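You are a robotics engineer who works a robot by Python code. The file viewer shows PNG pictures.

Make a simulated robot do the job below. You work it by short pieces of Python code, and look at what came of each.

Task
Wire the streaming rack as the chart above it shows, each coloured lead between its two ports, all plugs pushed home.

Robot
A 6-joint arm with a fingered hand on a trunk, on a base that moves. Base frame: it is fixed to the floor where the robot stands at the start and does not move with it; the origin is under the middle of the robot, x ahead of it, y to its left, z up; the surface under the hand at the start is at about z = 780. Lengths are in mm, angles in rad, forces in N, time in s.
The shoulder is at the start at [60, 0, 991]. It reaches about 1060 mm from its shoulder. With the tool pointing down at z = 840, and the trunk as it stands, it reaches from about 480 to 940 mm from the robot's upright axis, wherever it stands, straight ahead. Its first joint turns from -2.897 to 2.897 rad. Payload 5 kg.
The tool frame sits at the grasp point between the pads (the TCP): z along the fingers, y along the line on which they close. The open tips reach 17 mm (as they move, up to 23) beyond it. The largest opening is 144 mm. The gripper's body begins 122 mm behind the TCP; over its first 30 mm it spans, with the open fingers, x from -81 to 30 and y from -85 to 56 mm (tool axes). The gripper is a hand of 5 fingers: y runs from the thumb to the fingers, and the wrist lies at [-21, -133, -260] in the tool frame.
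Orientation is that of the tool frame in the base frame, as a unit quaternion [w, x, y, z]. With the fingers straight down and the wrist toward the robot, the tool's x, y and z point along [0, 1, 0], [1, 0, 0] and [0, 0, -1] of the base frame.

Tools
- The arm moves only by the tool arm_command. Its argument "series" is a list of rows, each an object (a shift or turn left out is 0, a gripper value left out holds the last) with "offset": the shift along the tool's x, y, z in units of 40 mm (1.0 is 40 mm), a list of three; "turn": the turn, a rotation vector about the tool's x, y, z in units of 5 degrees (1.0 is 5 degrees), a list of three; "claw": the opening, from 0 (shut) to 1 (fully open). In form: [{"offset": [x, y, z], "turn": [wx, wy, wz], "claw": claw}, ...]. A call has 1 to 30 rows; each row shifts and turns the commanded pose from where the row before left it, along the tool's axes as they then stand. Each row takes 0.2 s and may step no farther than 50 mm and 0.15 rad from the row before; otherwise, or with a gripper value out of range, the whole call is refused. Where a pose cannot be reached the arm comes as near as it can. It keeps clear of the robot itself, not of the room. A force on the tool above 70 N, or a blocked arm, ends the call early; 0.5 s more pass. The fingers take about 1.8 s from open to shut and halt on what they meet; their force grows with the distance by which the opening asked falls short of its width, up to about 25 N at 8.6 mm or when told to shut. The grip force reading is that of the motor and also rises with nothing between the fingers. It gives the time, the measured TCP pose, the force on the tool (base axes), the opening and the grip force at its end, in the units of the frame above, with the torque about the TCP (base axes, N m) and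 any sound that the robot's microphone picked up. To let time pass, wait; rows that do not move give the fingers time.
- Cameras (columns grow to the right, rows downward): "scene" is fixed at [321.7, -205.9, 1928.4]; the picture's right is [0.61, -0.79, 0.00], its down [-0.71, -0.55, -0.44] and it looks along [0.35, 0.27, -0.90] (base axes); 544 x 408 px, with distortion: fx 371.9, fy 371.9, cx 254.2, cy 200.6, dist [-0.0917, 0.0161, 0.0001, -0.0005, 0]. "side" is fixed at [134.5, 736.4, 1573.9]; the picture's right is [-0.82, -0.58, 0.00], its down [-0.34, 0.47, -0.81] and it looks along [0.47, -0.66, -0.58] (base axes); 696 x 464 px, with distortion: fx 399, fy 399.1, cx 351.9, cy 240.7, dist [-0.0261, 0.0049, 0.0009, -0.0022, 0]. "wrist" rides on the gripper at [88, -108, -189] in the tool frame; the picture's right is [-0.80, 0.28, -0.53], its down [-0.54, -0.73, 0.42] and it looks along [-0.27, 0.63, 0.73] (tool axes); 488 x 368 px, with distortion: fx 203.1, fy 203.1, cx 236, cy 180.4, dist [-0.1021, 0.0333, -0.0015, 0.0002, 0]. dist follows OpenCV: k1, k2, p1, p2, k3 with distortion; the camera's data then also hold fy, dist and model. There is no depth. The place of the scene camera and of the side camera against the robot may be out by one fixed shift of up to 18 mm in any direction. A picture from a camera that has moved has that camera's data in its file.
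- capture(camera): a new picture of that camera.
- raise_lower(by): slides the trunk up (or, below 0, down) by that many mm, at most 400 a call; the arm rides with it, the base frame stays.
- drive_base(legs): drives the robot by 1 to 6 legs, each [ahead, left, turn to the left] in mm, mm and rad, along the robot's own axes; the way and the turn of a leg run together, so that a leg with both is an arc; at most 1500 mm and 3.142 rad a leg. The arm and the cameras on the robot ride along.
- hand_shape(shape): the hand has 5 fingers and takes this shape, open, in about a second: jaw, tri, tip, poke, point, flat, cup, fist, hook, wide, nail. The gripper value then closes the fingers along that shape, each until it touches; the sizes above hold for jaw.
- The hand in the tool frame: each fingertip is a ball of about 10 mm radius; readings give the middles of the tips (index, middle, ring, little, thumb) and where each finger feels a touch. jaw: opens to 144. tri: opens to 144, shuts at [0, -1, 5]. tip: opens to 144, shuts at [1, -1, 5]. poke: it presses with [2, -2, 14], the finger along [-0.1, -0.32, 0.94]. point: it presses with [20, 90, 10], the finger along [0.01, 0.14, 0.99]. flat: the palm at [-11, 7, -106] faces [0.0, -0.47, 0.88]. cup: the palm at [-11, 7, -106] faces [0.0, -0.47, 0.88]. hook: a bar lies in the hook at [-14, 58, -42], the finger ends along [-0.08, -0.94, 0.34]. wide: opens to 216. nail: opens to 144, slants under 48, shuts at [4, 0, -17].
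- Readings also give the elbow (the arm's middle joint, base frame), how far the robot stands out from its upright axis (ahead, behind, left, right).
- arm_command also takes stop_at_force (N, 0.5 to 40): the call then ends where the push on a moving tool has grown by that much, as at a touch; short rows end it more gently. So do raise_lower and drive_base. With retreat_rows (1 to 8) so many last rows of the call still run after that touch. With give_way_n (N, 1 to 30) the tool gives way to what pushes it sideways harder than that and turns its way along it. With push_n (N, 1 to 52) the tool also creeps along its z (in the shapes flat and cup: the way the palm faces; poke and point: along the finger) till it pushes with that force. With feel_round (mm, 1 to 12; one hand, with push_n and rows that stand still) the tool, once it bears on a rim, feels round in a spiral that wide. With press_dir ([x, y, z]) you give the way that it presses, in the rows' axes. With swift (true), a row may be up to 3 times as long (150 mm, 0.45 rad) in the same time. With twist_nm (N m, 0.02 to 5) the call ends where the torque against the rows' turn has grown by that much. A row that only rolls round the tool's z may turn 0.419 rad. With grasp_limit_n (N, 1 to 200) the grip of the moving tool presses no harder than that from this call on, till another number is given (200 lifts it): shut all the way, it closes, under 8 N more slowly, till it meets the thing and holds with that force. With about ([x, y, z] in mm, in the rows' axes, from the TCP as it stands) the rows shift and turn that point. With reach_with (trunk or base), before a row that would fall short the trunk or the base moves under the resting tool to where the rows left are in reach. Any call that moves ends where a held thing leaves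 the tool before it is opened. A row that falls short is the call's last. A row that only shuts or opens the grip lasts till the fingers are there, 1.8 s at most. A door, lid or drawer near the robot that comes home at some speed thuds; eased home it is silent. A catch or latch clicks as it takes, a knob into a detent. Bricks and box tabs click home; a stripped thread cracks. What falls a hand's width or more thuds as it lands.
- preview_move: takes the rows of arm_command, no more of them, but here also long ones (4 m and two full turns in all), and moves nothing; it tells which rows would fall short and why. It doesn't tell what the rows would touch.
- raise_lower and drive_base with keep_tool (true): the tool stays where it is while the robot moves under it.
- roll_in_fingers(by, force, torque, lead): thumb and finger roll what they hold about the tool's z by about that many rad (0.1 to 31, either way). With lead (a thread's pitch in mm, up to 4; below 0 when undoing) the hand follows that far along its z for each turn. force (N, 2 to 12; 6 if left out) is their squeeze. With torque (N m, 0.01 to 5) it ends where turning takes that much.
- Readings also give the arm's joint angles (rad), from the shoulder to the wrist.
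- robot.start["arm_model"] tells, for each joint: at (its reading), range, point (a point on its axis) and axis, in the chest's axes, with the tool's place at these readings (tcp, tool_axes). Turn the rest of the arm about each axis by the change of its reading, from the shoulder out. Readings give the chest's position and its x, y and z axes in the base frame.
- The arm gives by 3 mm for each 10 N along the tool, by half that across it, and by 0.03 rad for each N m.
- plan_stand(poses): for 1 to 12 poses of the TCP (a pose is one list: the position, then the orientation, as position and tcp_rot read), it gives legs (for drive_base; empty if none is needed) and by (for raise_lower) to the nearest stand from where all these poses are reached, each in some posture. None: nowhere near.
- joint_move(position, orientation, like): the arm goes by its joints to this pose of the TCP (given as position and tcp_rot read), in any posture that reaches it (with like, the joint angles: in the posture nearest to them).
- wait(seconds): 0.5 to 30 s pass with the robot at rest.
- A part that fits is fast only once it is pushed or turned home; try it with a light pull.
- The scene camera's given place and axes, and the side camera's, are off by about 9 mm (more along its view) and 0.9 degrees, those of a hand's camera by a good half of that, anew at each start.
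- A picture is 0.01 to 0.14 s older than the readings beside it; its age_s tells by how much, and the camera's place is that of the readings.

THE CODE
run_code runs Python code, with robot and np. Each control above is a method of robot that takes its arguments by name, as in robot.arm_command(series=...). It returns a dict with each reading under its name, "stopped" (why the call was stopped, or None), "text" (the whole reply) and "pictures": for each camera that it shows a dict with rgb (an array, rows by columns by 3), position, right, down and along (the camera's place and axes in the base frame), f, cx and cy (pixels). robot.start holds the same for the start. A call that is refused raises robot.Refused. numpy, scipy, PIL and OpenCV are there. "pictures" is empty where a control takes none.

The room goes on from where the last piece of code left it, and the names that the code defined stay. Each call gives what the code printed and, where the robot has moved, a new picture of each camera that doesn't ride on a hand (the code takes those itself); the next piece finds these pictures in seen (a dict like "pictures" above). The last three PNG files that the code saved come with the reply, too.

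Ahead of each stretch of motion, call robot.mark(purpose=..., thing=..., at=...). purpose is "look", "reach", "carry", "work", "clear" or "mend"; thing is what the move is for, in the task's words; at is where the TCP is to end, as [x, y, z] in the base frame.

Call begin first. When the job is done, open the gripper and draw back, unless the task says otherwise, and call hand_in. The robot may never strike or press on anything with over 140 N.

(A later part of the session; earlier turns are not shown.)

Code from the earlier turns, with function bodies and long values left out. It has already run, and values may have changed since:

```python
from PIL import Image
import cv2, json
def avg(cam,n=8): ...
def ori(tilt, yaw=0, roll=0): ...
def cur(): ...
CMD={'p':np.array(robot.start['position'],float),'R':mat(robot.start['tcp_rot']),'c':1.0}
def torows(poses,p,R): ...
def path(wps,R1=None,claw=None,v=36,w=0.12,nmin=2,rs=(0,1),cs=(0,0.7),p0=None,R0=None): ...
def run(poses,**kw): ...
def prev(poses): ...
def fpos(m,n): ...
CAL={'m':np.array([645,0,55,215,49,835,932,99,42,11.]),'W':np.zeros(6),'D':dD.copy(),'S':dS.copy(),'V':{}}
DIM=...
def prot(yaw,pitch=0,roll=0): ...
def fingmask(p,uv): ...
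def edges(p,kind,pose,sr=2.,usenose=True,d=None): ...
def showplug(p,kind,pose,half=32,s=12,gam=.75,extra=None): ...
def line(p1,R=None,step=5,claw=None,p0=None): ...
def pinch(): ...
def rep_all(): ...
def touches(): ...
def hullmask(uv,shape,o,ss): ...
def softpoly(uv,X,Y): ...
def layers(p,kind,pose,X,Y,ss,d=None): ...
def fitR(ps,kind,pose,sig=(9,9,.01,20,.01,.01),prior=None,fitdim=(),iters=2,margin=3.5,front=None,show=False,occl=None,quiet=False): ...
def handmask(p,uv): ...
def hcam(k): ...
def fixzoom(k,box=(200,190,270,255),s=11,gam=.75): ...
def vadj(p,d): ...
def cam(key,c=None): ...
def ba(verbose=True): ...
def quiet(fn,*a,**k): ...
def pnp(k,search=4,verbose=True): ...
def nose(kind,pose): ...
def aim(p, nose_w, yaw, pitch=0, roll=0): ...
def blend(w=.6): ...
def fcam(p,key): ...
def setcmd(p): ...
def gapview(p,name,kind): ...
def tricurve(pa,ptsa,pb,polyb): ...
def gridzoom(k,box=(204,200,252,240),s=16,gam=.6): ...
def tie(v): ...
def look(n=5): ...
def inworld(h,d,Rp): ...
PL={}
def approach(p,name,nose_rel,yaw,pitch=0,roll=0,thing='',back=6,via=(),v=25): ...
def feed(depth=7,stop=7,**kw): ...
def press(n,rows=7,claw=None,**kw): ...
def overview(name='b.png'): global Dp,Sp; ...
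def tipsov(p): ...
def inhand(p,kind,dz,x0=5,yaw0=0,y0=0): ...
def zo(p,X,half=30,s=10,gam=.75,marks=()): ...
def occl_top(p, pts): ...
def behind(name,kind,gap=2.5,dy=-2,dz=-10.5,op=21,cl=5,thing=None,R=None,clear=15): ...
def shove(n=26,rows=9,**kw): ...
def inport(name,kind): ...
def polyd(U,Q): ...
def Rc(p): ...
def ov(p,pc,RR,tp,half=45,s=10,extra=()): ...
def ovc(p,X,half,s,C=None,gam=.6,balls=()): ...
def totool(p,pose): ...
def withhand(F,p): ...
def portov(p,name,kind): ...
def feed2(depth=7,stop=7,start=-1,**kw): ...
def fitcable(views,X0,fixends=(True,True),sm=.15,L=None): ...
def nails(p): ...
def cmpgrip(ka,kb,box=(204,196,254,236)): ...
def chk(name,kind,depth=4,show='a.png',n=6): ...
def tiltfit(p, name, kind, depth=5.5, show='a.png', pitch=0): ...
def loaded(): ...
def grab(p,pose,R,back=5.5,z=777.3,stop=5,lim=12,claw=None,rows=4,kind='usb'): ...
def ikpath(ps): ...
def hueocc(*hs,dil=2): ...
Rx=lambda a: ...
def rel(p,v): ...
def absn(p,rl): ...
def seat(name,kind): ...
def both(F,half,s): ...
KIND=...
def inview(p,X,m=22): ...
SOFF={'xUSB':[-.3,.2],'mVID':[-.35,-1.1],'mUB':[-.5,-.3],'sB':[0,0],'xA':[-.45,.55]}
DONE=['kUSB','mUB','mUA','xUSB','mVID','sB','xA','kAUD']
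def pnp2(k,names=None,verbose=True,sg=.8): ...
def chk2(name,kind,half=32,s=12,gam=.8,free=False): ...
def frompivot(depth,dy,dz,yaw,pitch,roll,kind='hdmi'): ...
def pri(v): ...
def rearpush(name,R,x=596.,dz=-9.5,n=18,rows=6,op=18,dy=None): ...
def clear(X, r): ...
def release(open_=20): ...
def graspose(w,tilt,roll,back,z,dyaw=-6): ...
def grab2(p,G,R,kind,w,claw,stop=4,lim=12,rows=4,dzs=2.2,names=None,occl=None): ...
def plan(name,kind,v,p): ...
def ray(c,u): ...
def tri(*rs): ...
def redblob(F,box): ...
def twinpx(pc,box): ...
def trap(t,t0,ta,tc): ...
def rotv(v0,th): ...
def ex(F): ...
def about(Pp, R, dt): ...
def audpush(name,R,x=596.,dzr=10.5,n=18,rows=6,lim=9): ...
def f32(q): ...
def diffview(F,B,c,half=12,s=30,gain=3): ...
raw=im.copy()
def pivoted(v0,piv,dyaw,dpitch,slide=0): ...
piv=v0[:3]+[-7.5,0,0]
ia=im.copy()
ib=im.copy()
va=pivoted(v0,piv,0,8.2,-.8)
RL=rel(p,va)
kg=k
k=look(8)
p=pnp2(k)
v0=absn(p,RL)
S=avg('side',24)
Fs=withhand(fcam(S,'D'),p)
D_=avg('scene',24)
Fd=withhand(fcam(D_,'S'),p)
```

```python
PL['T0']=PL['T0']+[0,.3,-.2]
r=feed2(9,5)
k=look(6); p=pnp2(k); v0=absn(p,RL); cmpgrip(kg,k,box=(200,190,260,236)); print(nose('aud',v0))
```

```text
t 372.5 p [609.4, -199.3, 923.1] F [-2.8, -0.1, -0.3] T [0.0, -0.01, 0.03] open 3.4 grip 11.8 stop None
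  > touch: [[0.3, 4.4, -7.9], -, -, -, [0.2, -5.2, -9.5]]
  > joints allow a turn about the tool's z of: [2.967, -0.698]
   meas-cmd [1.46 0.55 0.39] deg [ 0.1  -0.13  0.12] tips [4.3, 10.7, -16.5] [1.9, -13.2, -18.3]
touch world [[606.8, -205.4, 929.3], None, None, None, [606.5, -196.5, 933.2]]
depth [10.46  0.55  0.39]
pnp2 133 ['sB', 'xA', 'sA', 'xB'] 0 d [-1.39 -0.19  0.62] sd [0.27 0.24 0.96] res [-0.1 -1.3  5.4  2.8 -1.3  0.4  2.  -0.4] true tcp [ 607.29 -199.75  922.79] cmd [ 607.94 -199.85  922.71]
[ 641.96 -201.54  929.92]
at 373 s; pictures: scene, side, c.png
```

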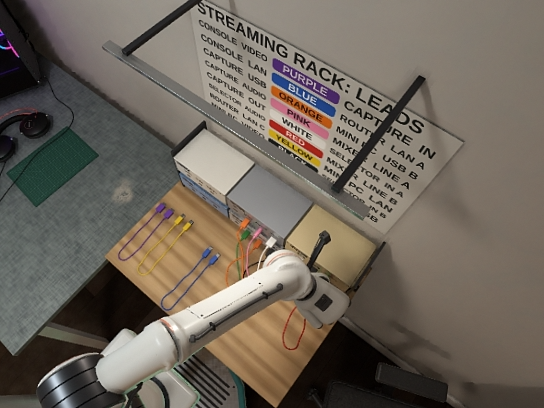

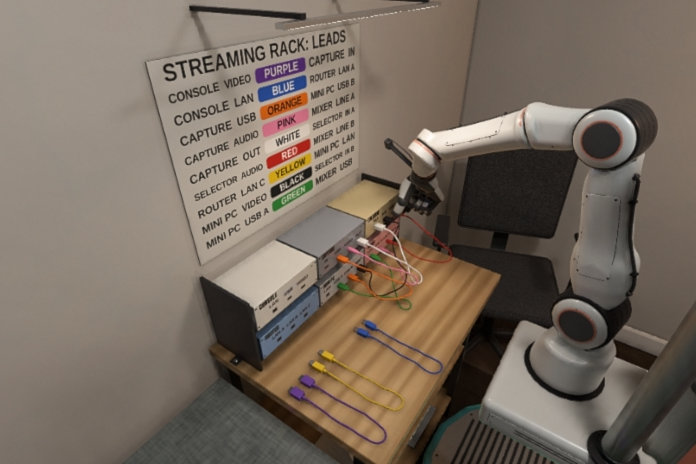

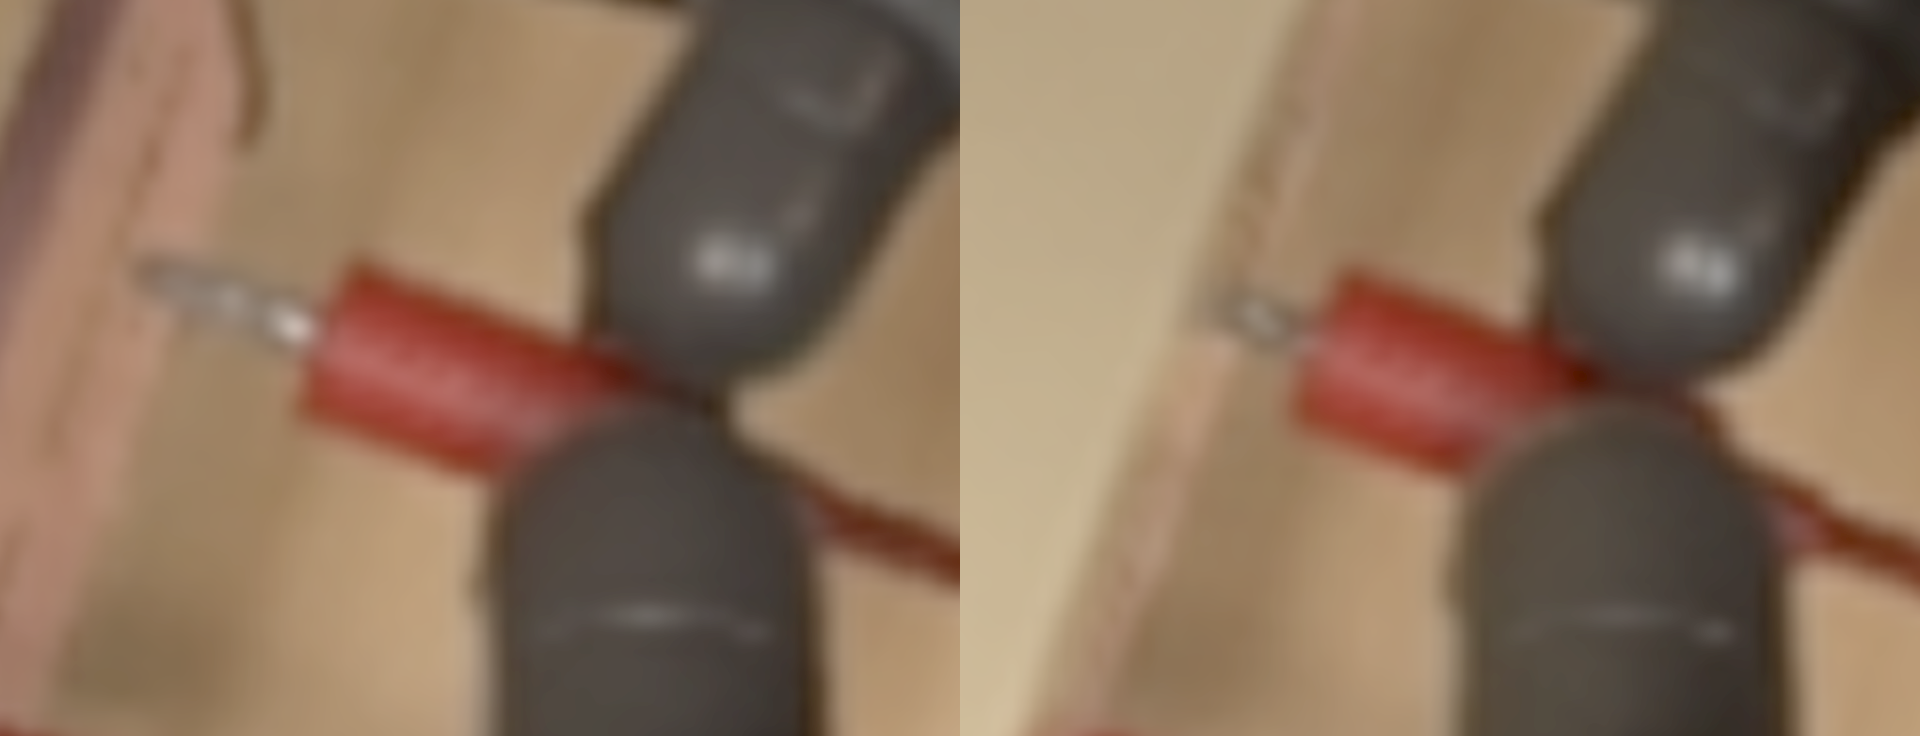

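```python
P0=CMD['p'].copy(); Rw=CMD['R'].copy()
robot.mark(purpose='work',thing=PL['thing'],at=[float(x) for x in P0+[9,0,0]])
r=run([(P0,Rw,0.)]+[(P0+[d,0,0],Rw,None) for d in np.arange(1.5,12.1,1.5)],grasp_limit_n=18,stop_at_force=18); touches()
print(r['text'][:600])
k=look(6); p=pnp2(k); cmpgrip(kg,k,box=(200,190,260,236))
```

```text
t 374.8 p [618.6, -198.6, 922.5] F [-10.3, -1.9, -1.8] T [0.0, -0.06, -0.05] open 2.6 grip 17.9 stop None
  > touch: [[1.5, 4.9, -9.3], -, -, -, [-1.1, -6.0, -9.2]]
  > joints allow a turn about the tool's z of: [2.793, -0.698]
  > heard: snap
   meas-cmd [-1.34  1.25 -0.21] deg [ 0.14  0.12 -0.08] tips [4.6, 11.5, -14.6] [0.7, -12.9, -18.0]
touch world [[616.7, -205.7, 930.2], None, None, None, [614.7, -194.8, 932.1]]
time: 374.8
position: [618.6, -198.6, 922.5]
tcp_rot: [-0.125, 0.977, -0.043, 0.168]
contact_force: [-10.3, -1.9, -1.8]
torque: [0.0, -0.06, -0.05]
opening: 2.6
grasp_force: 17.9
shape: nail
fingertips: [[4.6, 11.5, -14.6], [-11.9, -3.1, -84.5], [-35.5, -4.9, -93.5], [-53.0, -7.9, -100.0], [0.7, -12.9, -18.0]]
touch: [[1.5, 4.9, -9.3], -, -, -, [-1.1, -6.0, -9.2]]
joint angles: [0.274, 0.138, 0.0, 1.897, -0.703, 0.918, 1.524]
elbow: [143.0, -24.8, 1337.3]
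joints allow a turn about the tool's z of: [2.793, -0.698]
trunk travel left (down, up): [-400.0, 190.0]
robot x, y, heading: [1.4, 0.7, -0.
pnp2 134 ['xUSB', 'sB', 'xA', 'sA', 'xB'] 0 d [ 0.27 -0.69  0.12] sd [0.3  0.23 0.78] res [-0.5 -7.   0.8  0.3 -2.8 -0.2  3.   1.5 -3.5 -1.9] true tcp [ 617.76 -199.99  922.85] cmd [ 619.94 -199.85  922.71]
at 375 s; pictures: scene, side, c.png
```

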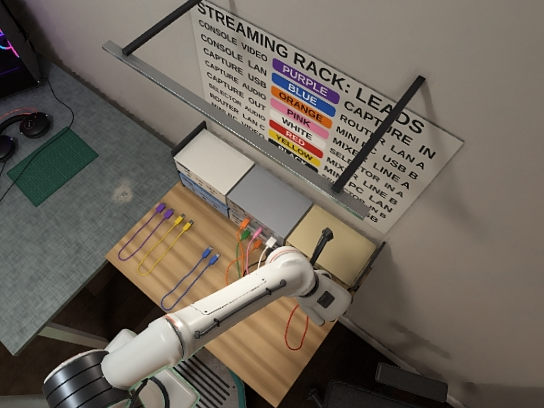

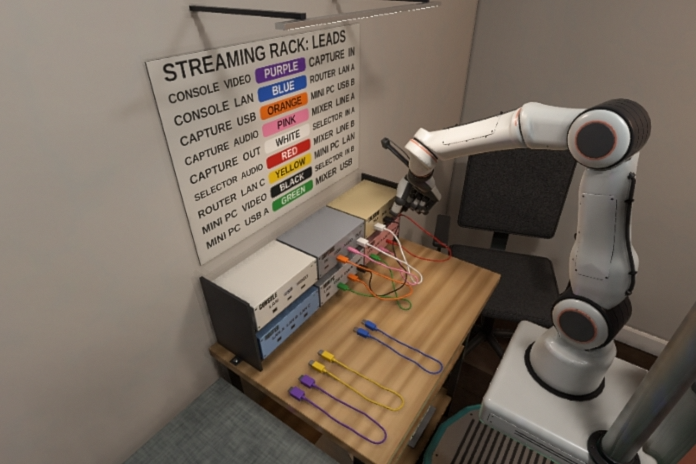

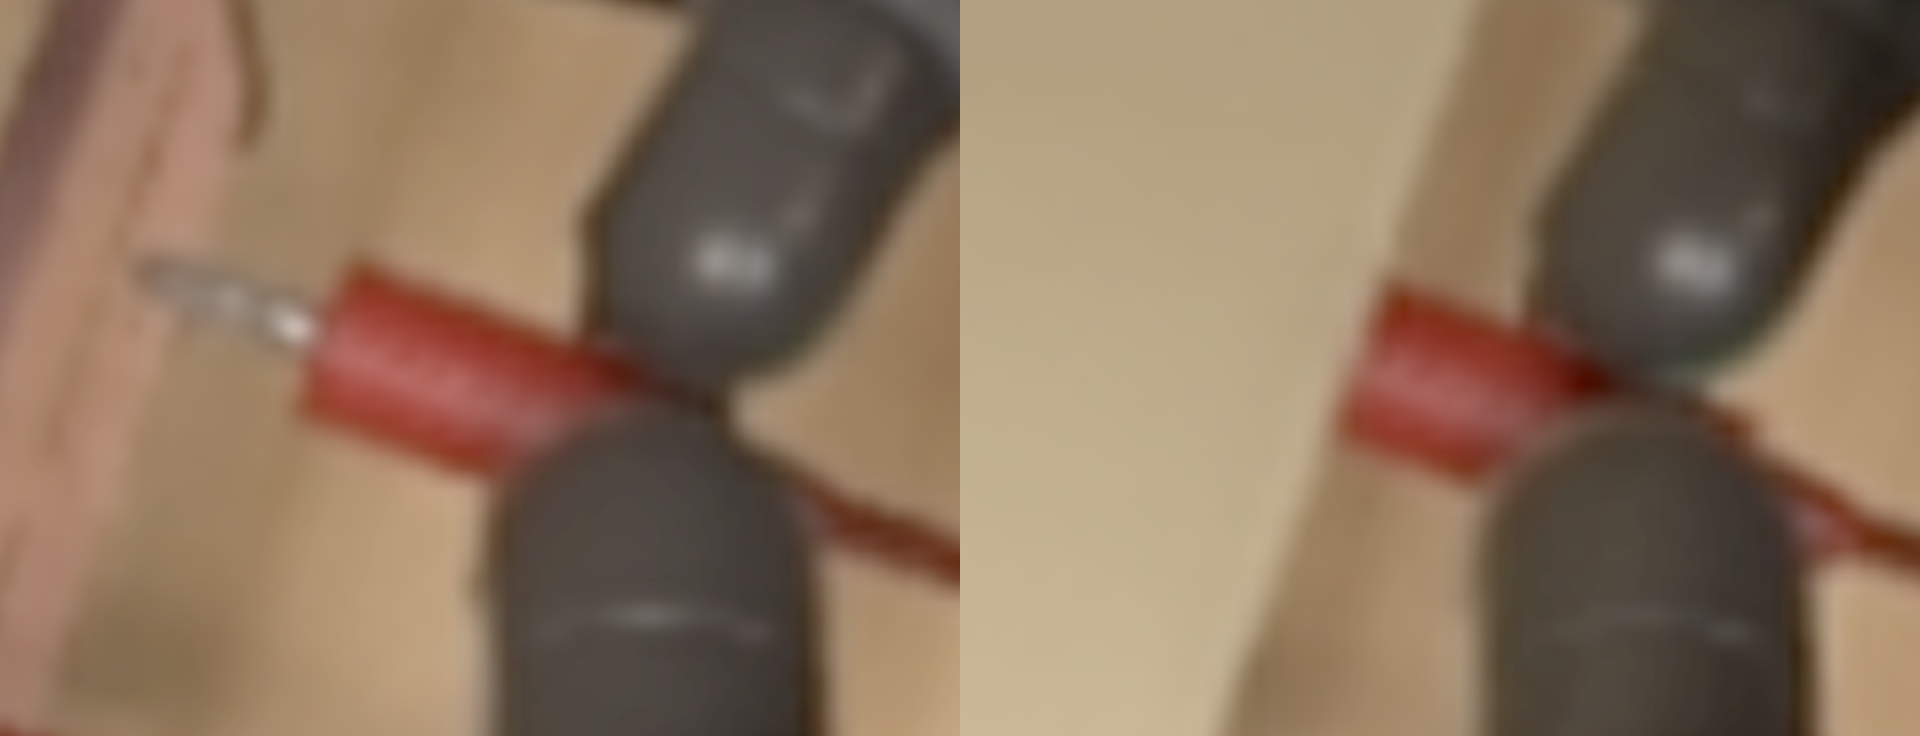

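```python
DONE.append('sAUD'); SOFF['sAUD']=[-.4,0]
print(KIND)
def reach(P,R):
    P0,R0=cur()
    ps=path([[560,-200,1000],[540,100,1000],np.array(P)+[0,0,100],P],R,v=140,w=.4,p0=P0,R0=R0)
    r=robot.preview_move(series=torows(ps,P0,R0)); return r['text'].split('\n')[0][:200]
for P,t,y in [((400,20,780),28,-6),((400,100,780),28,-6),((400,180,780),28,-6),((380,180,780),28,-6),((380,180,780),20,-6),((420,180,780),28,-30),((495,152,780),28,-28),((525,262,780),28,14),((525,298,780),28,-6),((520,380,780),28,-25),((520,343,780),28,14)]:
    print(P,t,y,reach(P,ori(t,y)))
```

```text
{'kUSB': 'usb', 'mUB': 'usb', 'mUA': 'usb', 'xUSB': 'usb', 'mVID': 'hdmi', 'sB': 'hdmi', 'xA': 'aud', 'kAUD': 'aud', 'sA': 'hdmi', 'kOUT': 'hdmi', 'xB': 'aud', 'sAUD': 'aud', 'rA': 'lan', 'rC': 'lan', 'mLAN': 'lan', 'cLAN': 'lan', 'cVID': 'hdmi', 'kIN': 'hdmi'}
(400, 20, 780) 28 -6 would fall short: row 6, 7 (row 6: joint 3 at its end (1 is at the shoulder); short by 38.0 mm and 0.017 rad; the last pose is in reach with the trunk moved by -150.0 mm; with reach_with the robot loo
(400, 100, 780) 28 -6 every row is in reach
(400, 180, 780) 28 -6 every row is in reach
(380, 180, 780) 28 -6 every row is in reach
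(380, 180, 780) 20 -6 every row is in reach
(420, 180, 780) 28 -30 every row is in reach
(495, 152, 780) 28 -28 every row is in reach
(525, 262, 780) 28 14 every row is in reach
(525, 298, 780) 28 -6 every row is in reach
(520, 380, 780) 28 -25 every row is in reach
(520, 343, 780) 28 14 every row is in reach
at 375 s; pictures: scene, side
```

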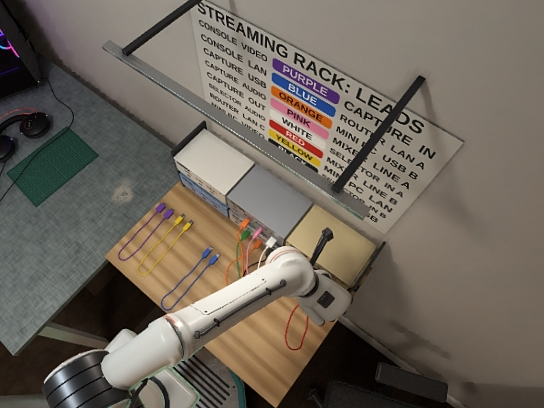

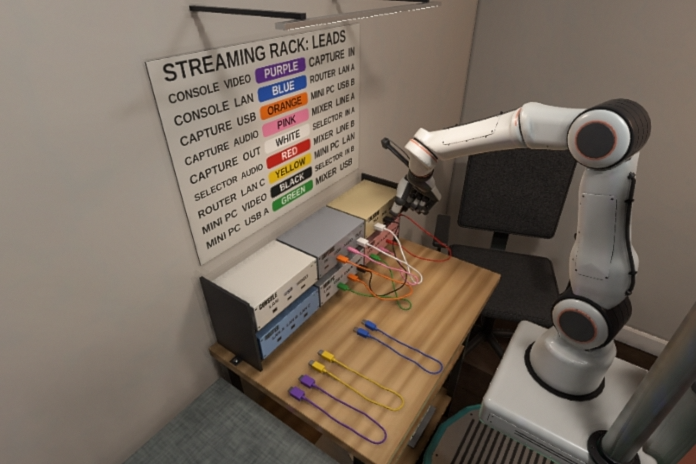

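```python
print(DIM)
robot.mark(purpose='clear',thing='red lead, second plug',at=[600,-199,950])
ps=release(20); Q=ps[-1][0]; R0=ps[-1][1]
w=np.array([536.5,262,786.3,0,0,0]); G,R=graspose(w,28,5,11.5,780.2,dyaw=6); print(G)
ps1=path([Q+[-8,0,22],[578,-190,972],[545,-60,985],[525,120,955],[519,240,870],G+[-3,0,26]],R,v=45,p0=Q,R0=R0,rs=(.12,.9))
print(len(ps1),min(clear(a+b@[88,-108,-189],22) for a,b,c in ps1),min(clear(a+b@[-21,-133,-260],60) for a,b,c in ps1))
prev(ps+ps1)
print([np.round(a) for a,b,c in ps1])
```

```text
{'usb': {'L': 27, 'w': 15.8, 'h': 7.5, 'nl': 8.5, 'nw': 12, 'nh': 4.5}, 'hdmi': {'L': 27.2, 'w': 19.5, 'h': 10.5, 'nl': 8.6, 'nw': 14, 'nh': 4.5}, 'lan': {'L': 27.5, 'w': 15.2, 'h': 11, 'nl': 12, 'nw': 11.7, 'nh': 8}, 'aud': {'L': 27.5, 'w': 11, 'h': 11, 'nl': 13.5, 'nw': 3.5, 'nh': 3.5}}
[525.   262.13 780.2 ]
17 119.2416552354052 193.50797550848782
every row is in reach
fingertips at the last pose, as now bent (base frame): [[521.0, 248.0, 819.0], [472.0, 253.0, 872.0], [446.0, 253.0, 869.0], [428.0, 254.0, 867.0], [513.0, 273.0, 822.0]]
[array([ 608., -199.,  933.]), array([ 600., -199.,  950.]), array([ 578., -190.,  972.]), array([ 561., -152.,  980.]), array([ 553., -110.,  984.]), array([546., -66., 985.]), array([540., -23., 983.]), array([534.,  20., 978.]), array([530.,  63., 970.]), array([526., 106., 959.]), array([523., 147., 945.]), array([521., 185., 923.]), array([519., 219., 896.]), array([519., 245., 861.]), array([520., 256., 831.]), array([522., 261., 813.]), array([522., 262., 806.])]
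at 375 s; pictures: scene, side
```

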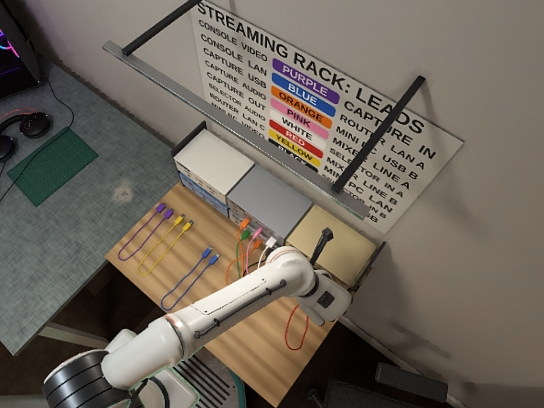

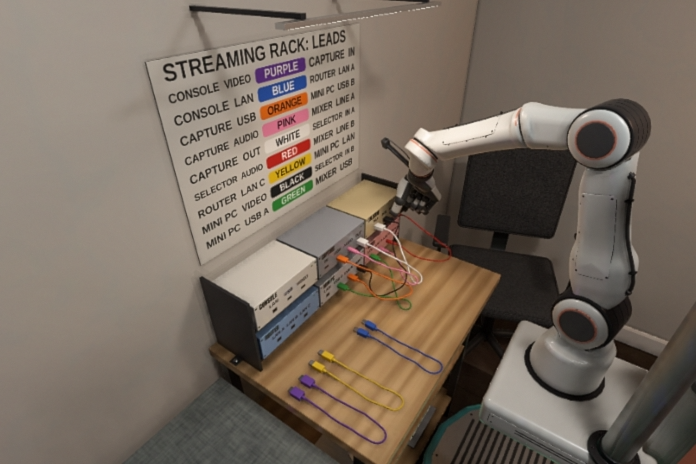

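```python
robot.mark(purpose='clear',thing='red lead, second plug',at=[600,-199,950])
r=run(ps+ps1[:2],grasp_limit_n=12)
PL['thing']='yellow lead, first plug'
robot.mark(purpose='reach',thing=PL['thing'],at=[float(x) for x in G])
r=run(ps1[2:])
k=look(8); p=pnp2(k); v=fitR([p],'lan',w)
Image.fromarray(showplug(p,'lan',v,half=36,s=10)).save('a.png')
Image.fromarray(cv2.resize(p['rgb'],None,fx=2.5,fy=2.5,interpolation=cv2.INTER_CUBIC)).save('c.png')
```

```text
t 376.2 p [599.3, -199.3, 951.5] F [-0.1, 0.2, 0.2] T [0.02, 0.0, 0.0] open 19.6 grip 0.1 stop None
  > joints allow a turn about the tool's z of: [2.967, -0.698]
   meas-cmd [-1.09 -0.77  1.03] deg [-0.16 -0.25  0.18] tips [3.4, 20.6, -15.4] [2.2, -22.1, -17.2]
t 380.3 p [522.8, 262.0, 803.7] F [-0.8, -0.4, -0.1] T [0.02, 0.02, 0.03] open 20.8 grip 0.1 stop None
  > joints allow a turn about the tool's z of: [1.222, -1.571]
   meas-cmd [ 0.8  -0.13 -2.5 ] deg [-0.28 -0.31  0.24] tips [3.4, 20.6, -15.4] [3.8, -21.7, -18.1]
pnp2 135 ['mUA', 'xA', 'xB'] 12 d [ 0.57 -0.3   1.34] sd [0.16 0.11 0.15] res [-0.6  0.2 -3.9  3.8  0.   0.   0.2  0.5 -0.3  0.1 -0.   0.1 -0.  -0.   1.  -1.  -0.1 -0.8 -0.3 -0.6 -0.1 -0.4 -0.1  0.2  0.1  0.4 -0.1 -0.2  1.  -0.4] true tcp [523.07 261.51 804.94] cmd [522.   262.13 806.2 ]
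lan pose [535.16 260.96 786.3    3.12  -0.     0.  ] sd [0.04 0.04 0.01 0.17 0.01 0.01] rms 0.83 {}
at 380 s; pictures: scene, side, a.png, c.png
```

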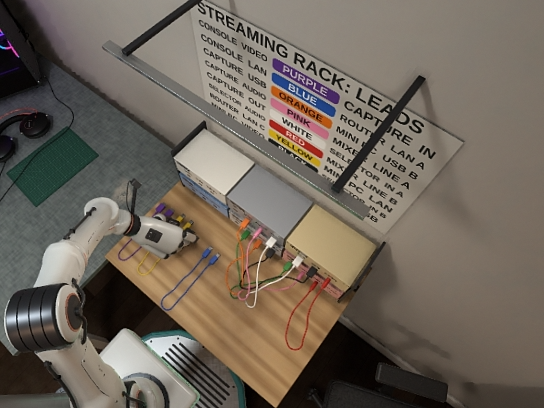

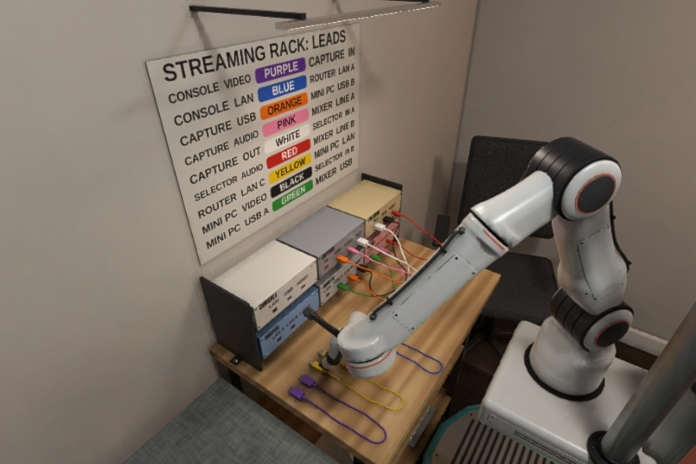

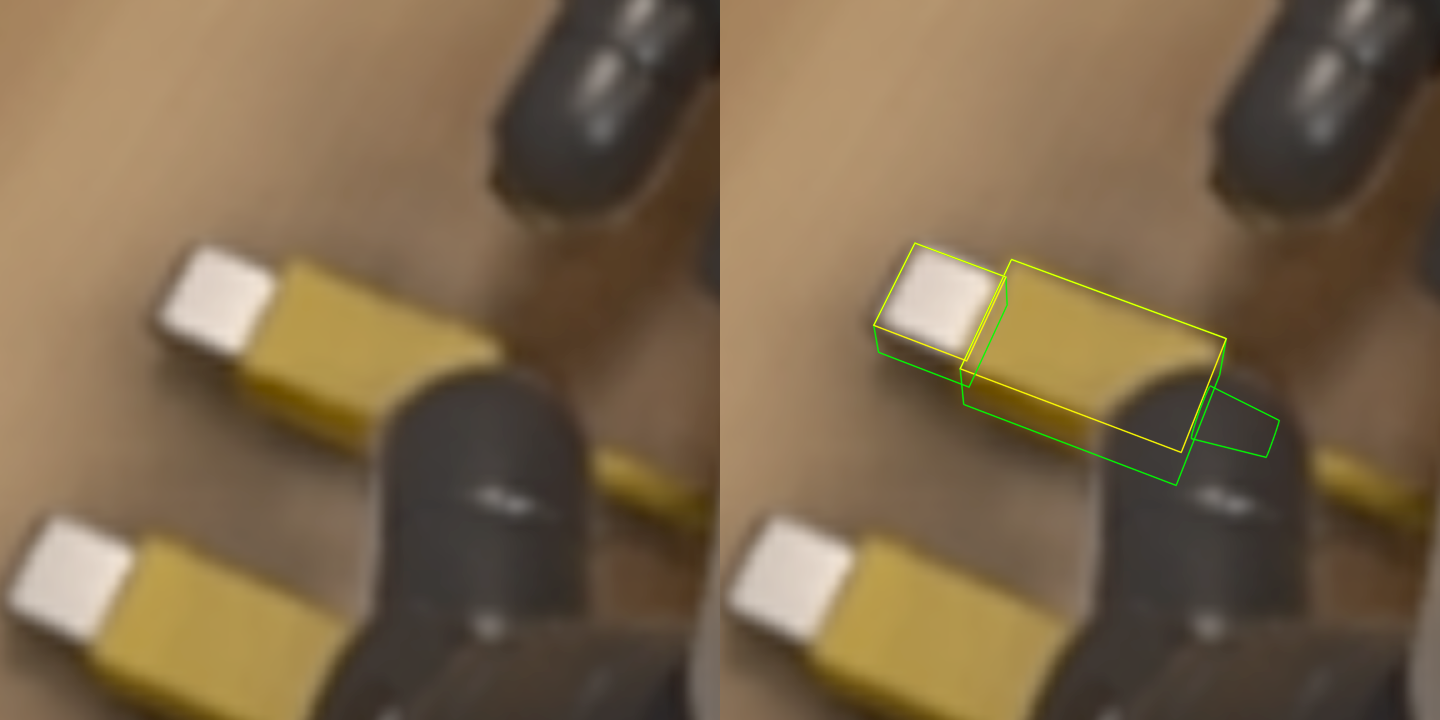

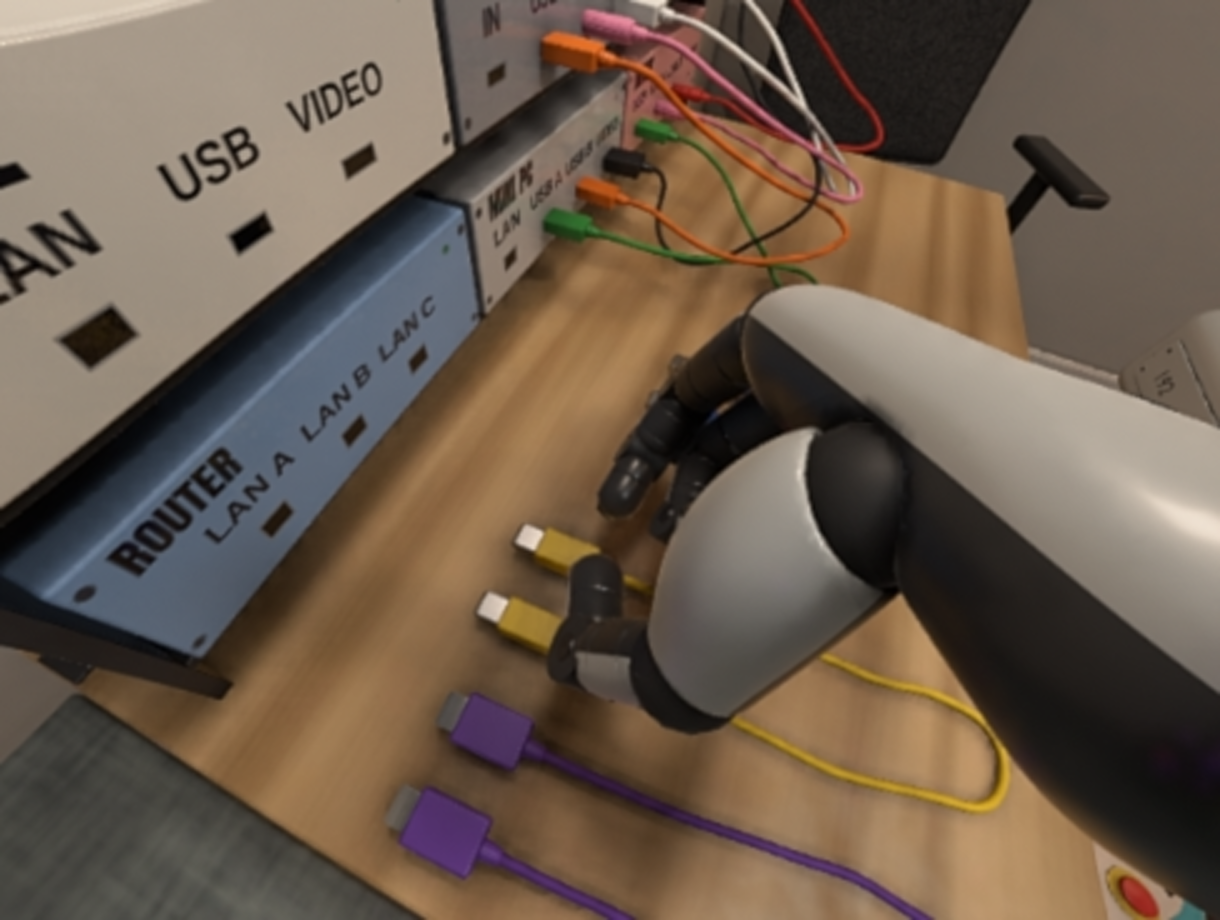

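```python
wy2=fitR([p],'lan',[534.5,297,786.3,0,0,0]); wp1=fitR([p],'hdmi',[530,343,785.6,0,0,0]); wp2=fitR([p],'hdmi',[530,380,785.6,0,0,0])
w=v.copy(); G,R=graspose(w,28,5,11,780.0,dyaw=3); print(G)
LM=['mUA','mUB','kUSB']
out=grab2(p,G,R,'lan',w,18/140,names=LM)
if out: k,p,v=out
```

```text
lan pose [534.56 298.3  786.3    2.54  -0.     0.  ] sd [0.04 0.03 0.01 0.13 0.01 0.01] rms 1.11 {}
hdmi pose [530.6  343.13 785.6    1.38  -0.     0.  ] sd [0.03 0.02 0.01 0.1  0.01 0.01] rms 0.98 {}
hdmi pose [529.63 380.23 785.6    1.34  -0.    -0.  ] sd [0.02 0.01 0.01 0.08 0.01 0.01] rms 0.69 {}
[524.18 260.46 780.  ]
t 382.3 p [520.8, 260.1, 778.0] F [-0.6, -0.6, 1.1] T [0.03, 0.0, -0.02] open 19.7 grip 0.1 stop None
  > joints allow a turn about the tool's z of: [1.222, -1.571]
   meas-cmd [-3.38 -0.36 -2.  ] deg [-0.19  0.04 -0.3 ] tips [3.4, 20.6, -15.4] [3.2, -21.0, -18.0]
t 384.2 p [520.7, 260.3, 778.1] F [0.3, -0.3, -0.1] T [0.0, 0.01, -0.02] open 7.2 grip 10.9 stop None
  > mean force: [-0.07, -0.12, 0.35]
  > touch: [[4.9, 6.3, -8.4], -, -, -, [6.9, -8.7, -7.9]]
  > joints allow a turn about the tool's z of: [1.222, -1.571]
   meas-cmd [-3.48 -0.16 -1.9 ] deg [-0.16  0.04 -0.41] tips [5.1, 12.1, -16.3] [3.0, -15.9, -19.0]
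touch world [[521.8, 253.3, 787.3], None, None, None, [522.3, 268.3, 789.0]]
pnp2 136 ['mUA'] 10 d [ 0.97 -0.77  0.96] sd [0.17 0.14 0.15] res [-0.7  0.3 -0.2  0.3  0.   0.2 -0.1  0.2  0.9 -0.3  0.  -0.5 -0.4 -0.4 -0.1 -0.1 -0.   0.2 -0.3 -0.   0.6 -0.6] true tcp [523.25 259.72 779.16] cmd [524.18 260.46 780.  ]
lan pose [538.14 259.49 786.3    0.23  -0.     0.  ] sd [0.04 0.03 0.01 0.13 0.01 0.01] rms 0.87 {}
tcp in plug [-14.89   0.29  -7.14] nails [array([-13.29,  -5.41,   1.25]), array([-17.17,   7.19,   2.84])]
at 384 s; pictures: scene, side, a.png
```

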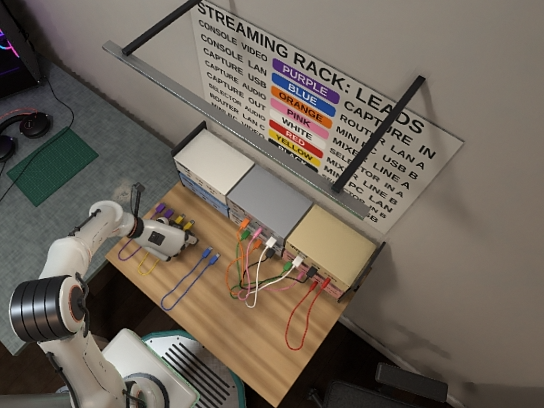

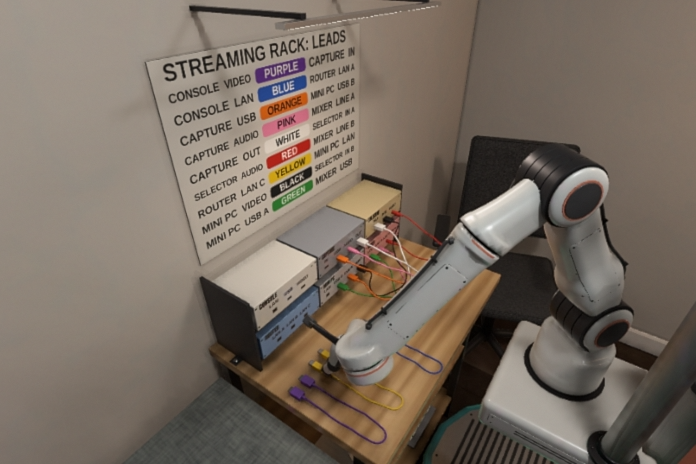

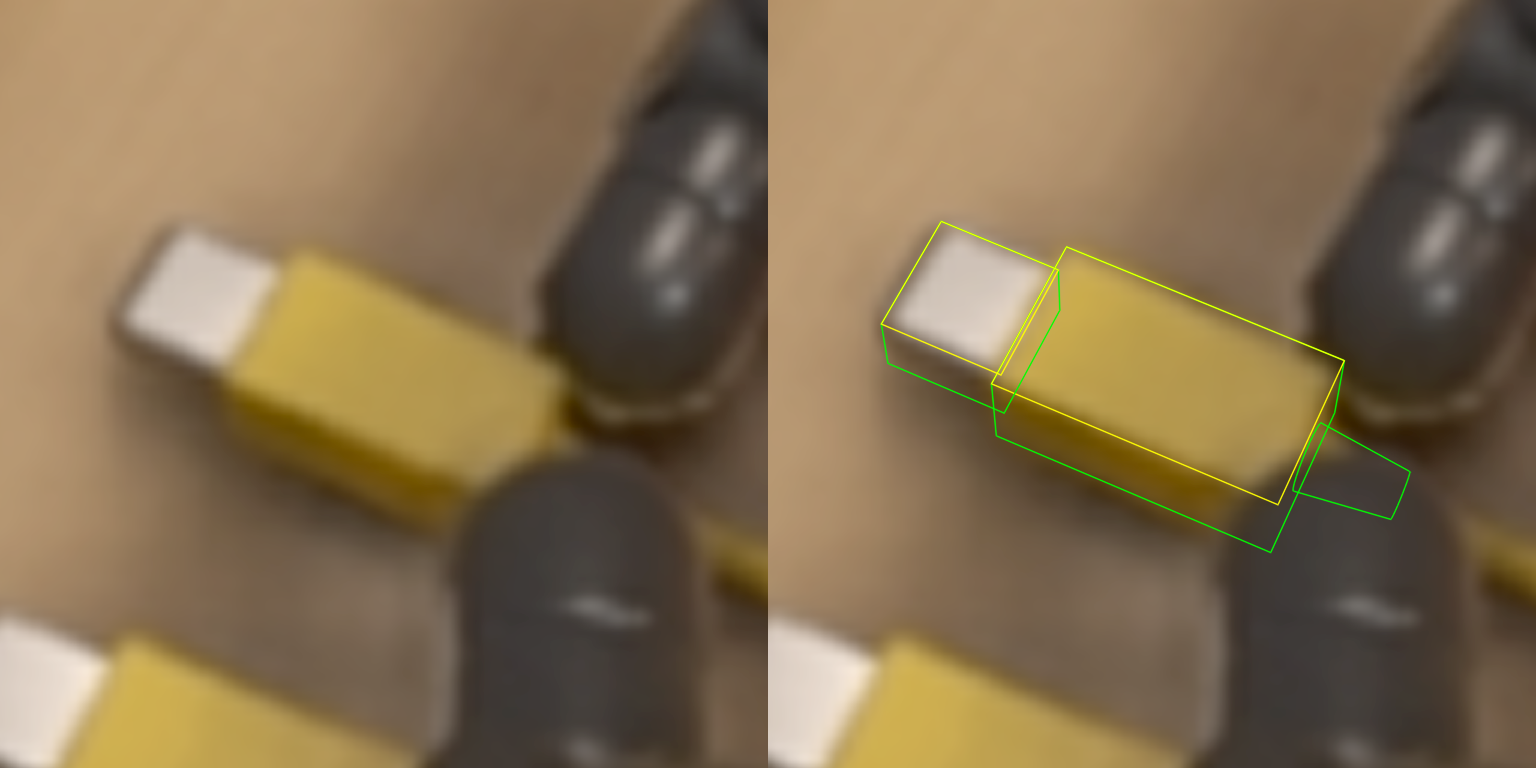

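```python
w=v.copy(); G,R=graspose(w,28,7,9.5,779.8,dyaw=-4); print(G)
setcmd(p); robot.mark(purpose='mend',thing=PL['thing'],at=[float(x) for x in G])
P0=CMD['p'].copy(); R0=CMD['R'].copy()
r=run([(P0,R0,15/140)]+line(G,R,step=2.7),stop_at_force=4); touches()
r=run([(G,R,0.)]*4,grasp_limit_n=12); touches()
k=look(6); p=pnp2(k,names=LM); v=fitR([p],'lan',w); print('tcp in plug',prot(v[3]).T@(p['tcp']-v[:3]),'nails',[prot(v[3]).T@(x-v[:3]) for x in nails(p)])
Image.fromarray(showplug(p,'lan',v,half=32,s=12)).save('a.png')
```

```text
[528.64 259.74 779.8 ]
t 386.0 p [527.3, 259.3, 778.7] F [-0.7, 0.0, 1.0] T [-0.03, -0.02, -0.01] open 16.5 grip 0.0 stop None
  > touch: [-, -, -, -, [-1.2, -33.7, -11.3]]
  > joints allow a turn about the tool's z of: [0.873, -1.92]
   meas-cmd [-1.34 -0.44 -1.1 ] deg [0.08 0.36 0.11] tips [3.8, 17.6, -16.2] [2.5, -18.3, -17.6]
touch world [None, None, None, None, [523.2, 291.9, 792.3]]
t 387.7 p [527.2, 259.2, 778.9] F [0.1, 1.1, 1.3] T [0.01, -0.01, -0.01] open 9.6 grip 11.9 stop None
  > mean force: [-0.15, -0.08, 1.26]
  > touch: [[3.5, 6.8, -9.1], -, -, -, [3.4, -7.6, -10.4]]
  > joints allow a turn about the tool's z of: [0.873, -1.92]
   meas-cmd [-1.44 -0.54 -0.9 ] deg [0.05 0.35 0.22] tips [4.5, 14.6, -16.2] [4.7, -16.0, -19.0]
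touch world [[525.7, 251.3, 787.7], None, None, None, [525.9, 265.5, 790.6]]
pnp2 137 ['mUA'] 10 d [ 1.23 -0.04  0.97] sd [0.16 0.14 0.14] res [-0.9  0.4 -0.1  0.5  0.   0.2  0.3 -0.2  0.8 -0.6 -0.2 -0.8 -0.8 -0.2 -0.6 -0.1  0.5  0.6 -0.7 -0.2  0.4 -0.3] true tcp [528.65 258.96 779.9 ] cmd [528.64 259.74 779.8 ]
lan pose [540.35 257.58 786.3    3.56  -0.     0.  ] sd [0.03 0.04 0.01 0.16 0.01 0.01] rms 0.96 {}
tcp in plug [-11.6   2.1  -6.4] nails [array([-11.98,  -6.47,   1.1 ]), array([-10.69,   8.77,   4.64])]
at 388 s; pictures: scene, side, a.png
```

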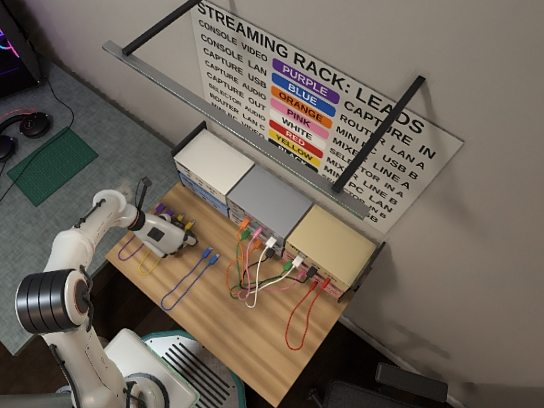

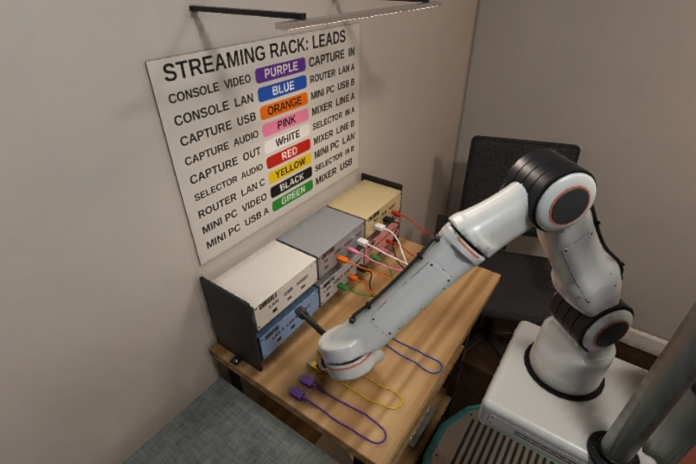

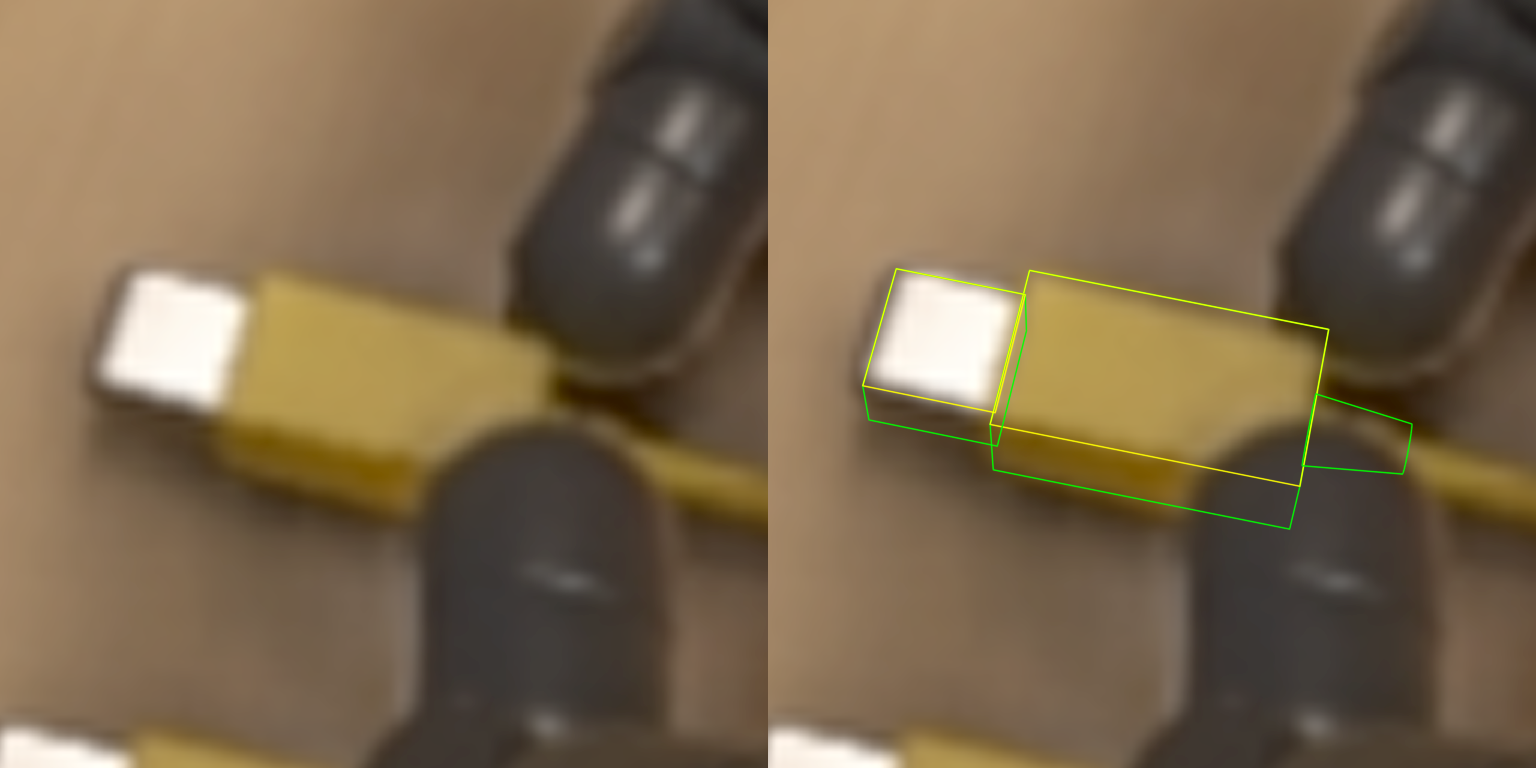

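```python
RL=rel(p,v); kg=k
port,Rw,T0=plan('rC','lan',v,p); print(port,T0)
setcmd(p); robot.mark(purpose='carry',thing=PL['thing'],at=[float(x) for x in T0])
r=run(line(CMD['p']+[2,-1,14],CMD['R'],step=5)); touches()
k=look(6); p=pnp2(k,names=LM); v0=absn(p,RL); cmpgrip(kg,k,box=(200,190,260,236))
Image.fromarray(showplug(p,'lan',v0,half=32,s=12)).save('a.png')
```

```text
[635.57 219.67 835.08] [598.23 221.95 828.69]
t 388.8 p [529.5, 258.9, 793.3] F [-0.4, 0.1, 0.0] T [0.01, 0.02, -0.04] open 8.7 grip 5.6 stop None
  > touch: [[5.9, 7.4, -7.4], -, -, -, [5.6, -8.4, -8.2]]
  > joints allow a turn about the tool's z of: [0.873, -1.92]
   meas-cmd [-1.15  0.94 -0.6 ] deg [0.17 0.09 0.06] tips [5.4, 13.7, -15.6] [3.4, -16.4, -18.6]
touch world [[530.8, 250.3, 801.6], None, None, None, [531.2, 265.9, 804.1]]
pnp2 138 ['mUA', 'mUB'] 11 d [-0.59 -0.53  0.47] sd [0.13 0.11 0.13] res [ 0.1  0.6 -0.6 -1.5 -0.4 -0.4 -0.2  0.1 -0.5  0.  -0.3  0.3  0.7 -0.4  0.3 -1.  -0.4 -0.3 -0.   0.   0.6  0.6  0.5  0.5  0.2  0.1] true tcp [531.15 257.78 792.98] cmd [530.65 257.96 793.9 ]
at 389 s; pictures: scene, side, c.png, a.png
```

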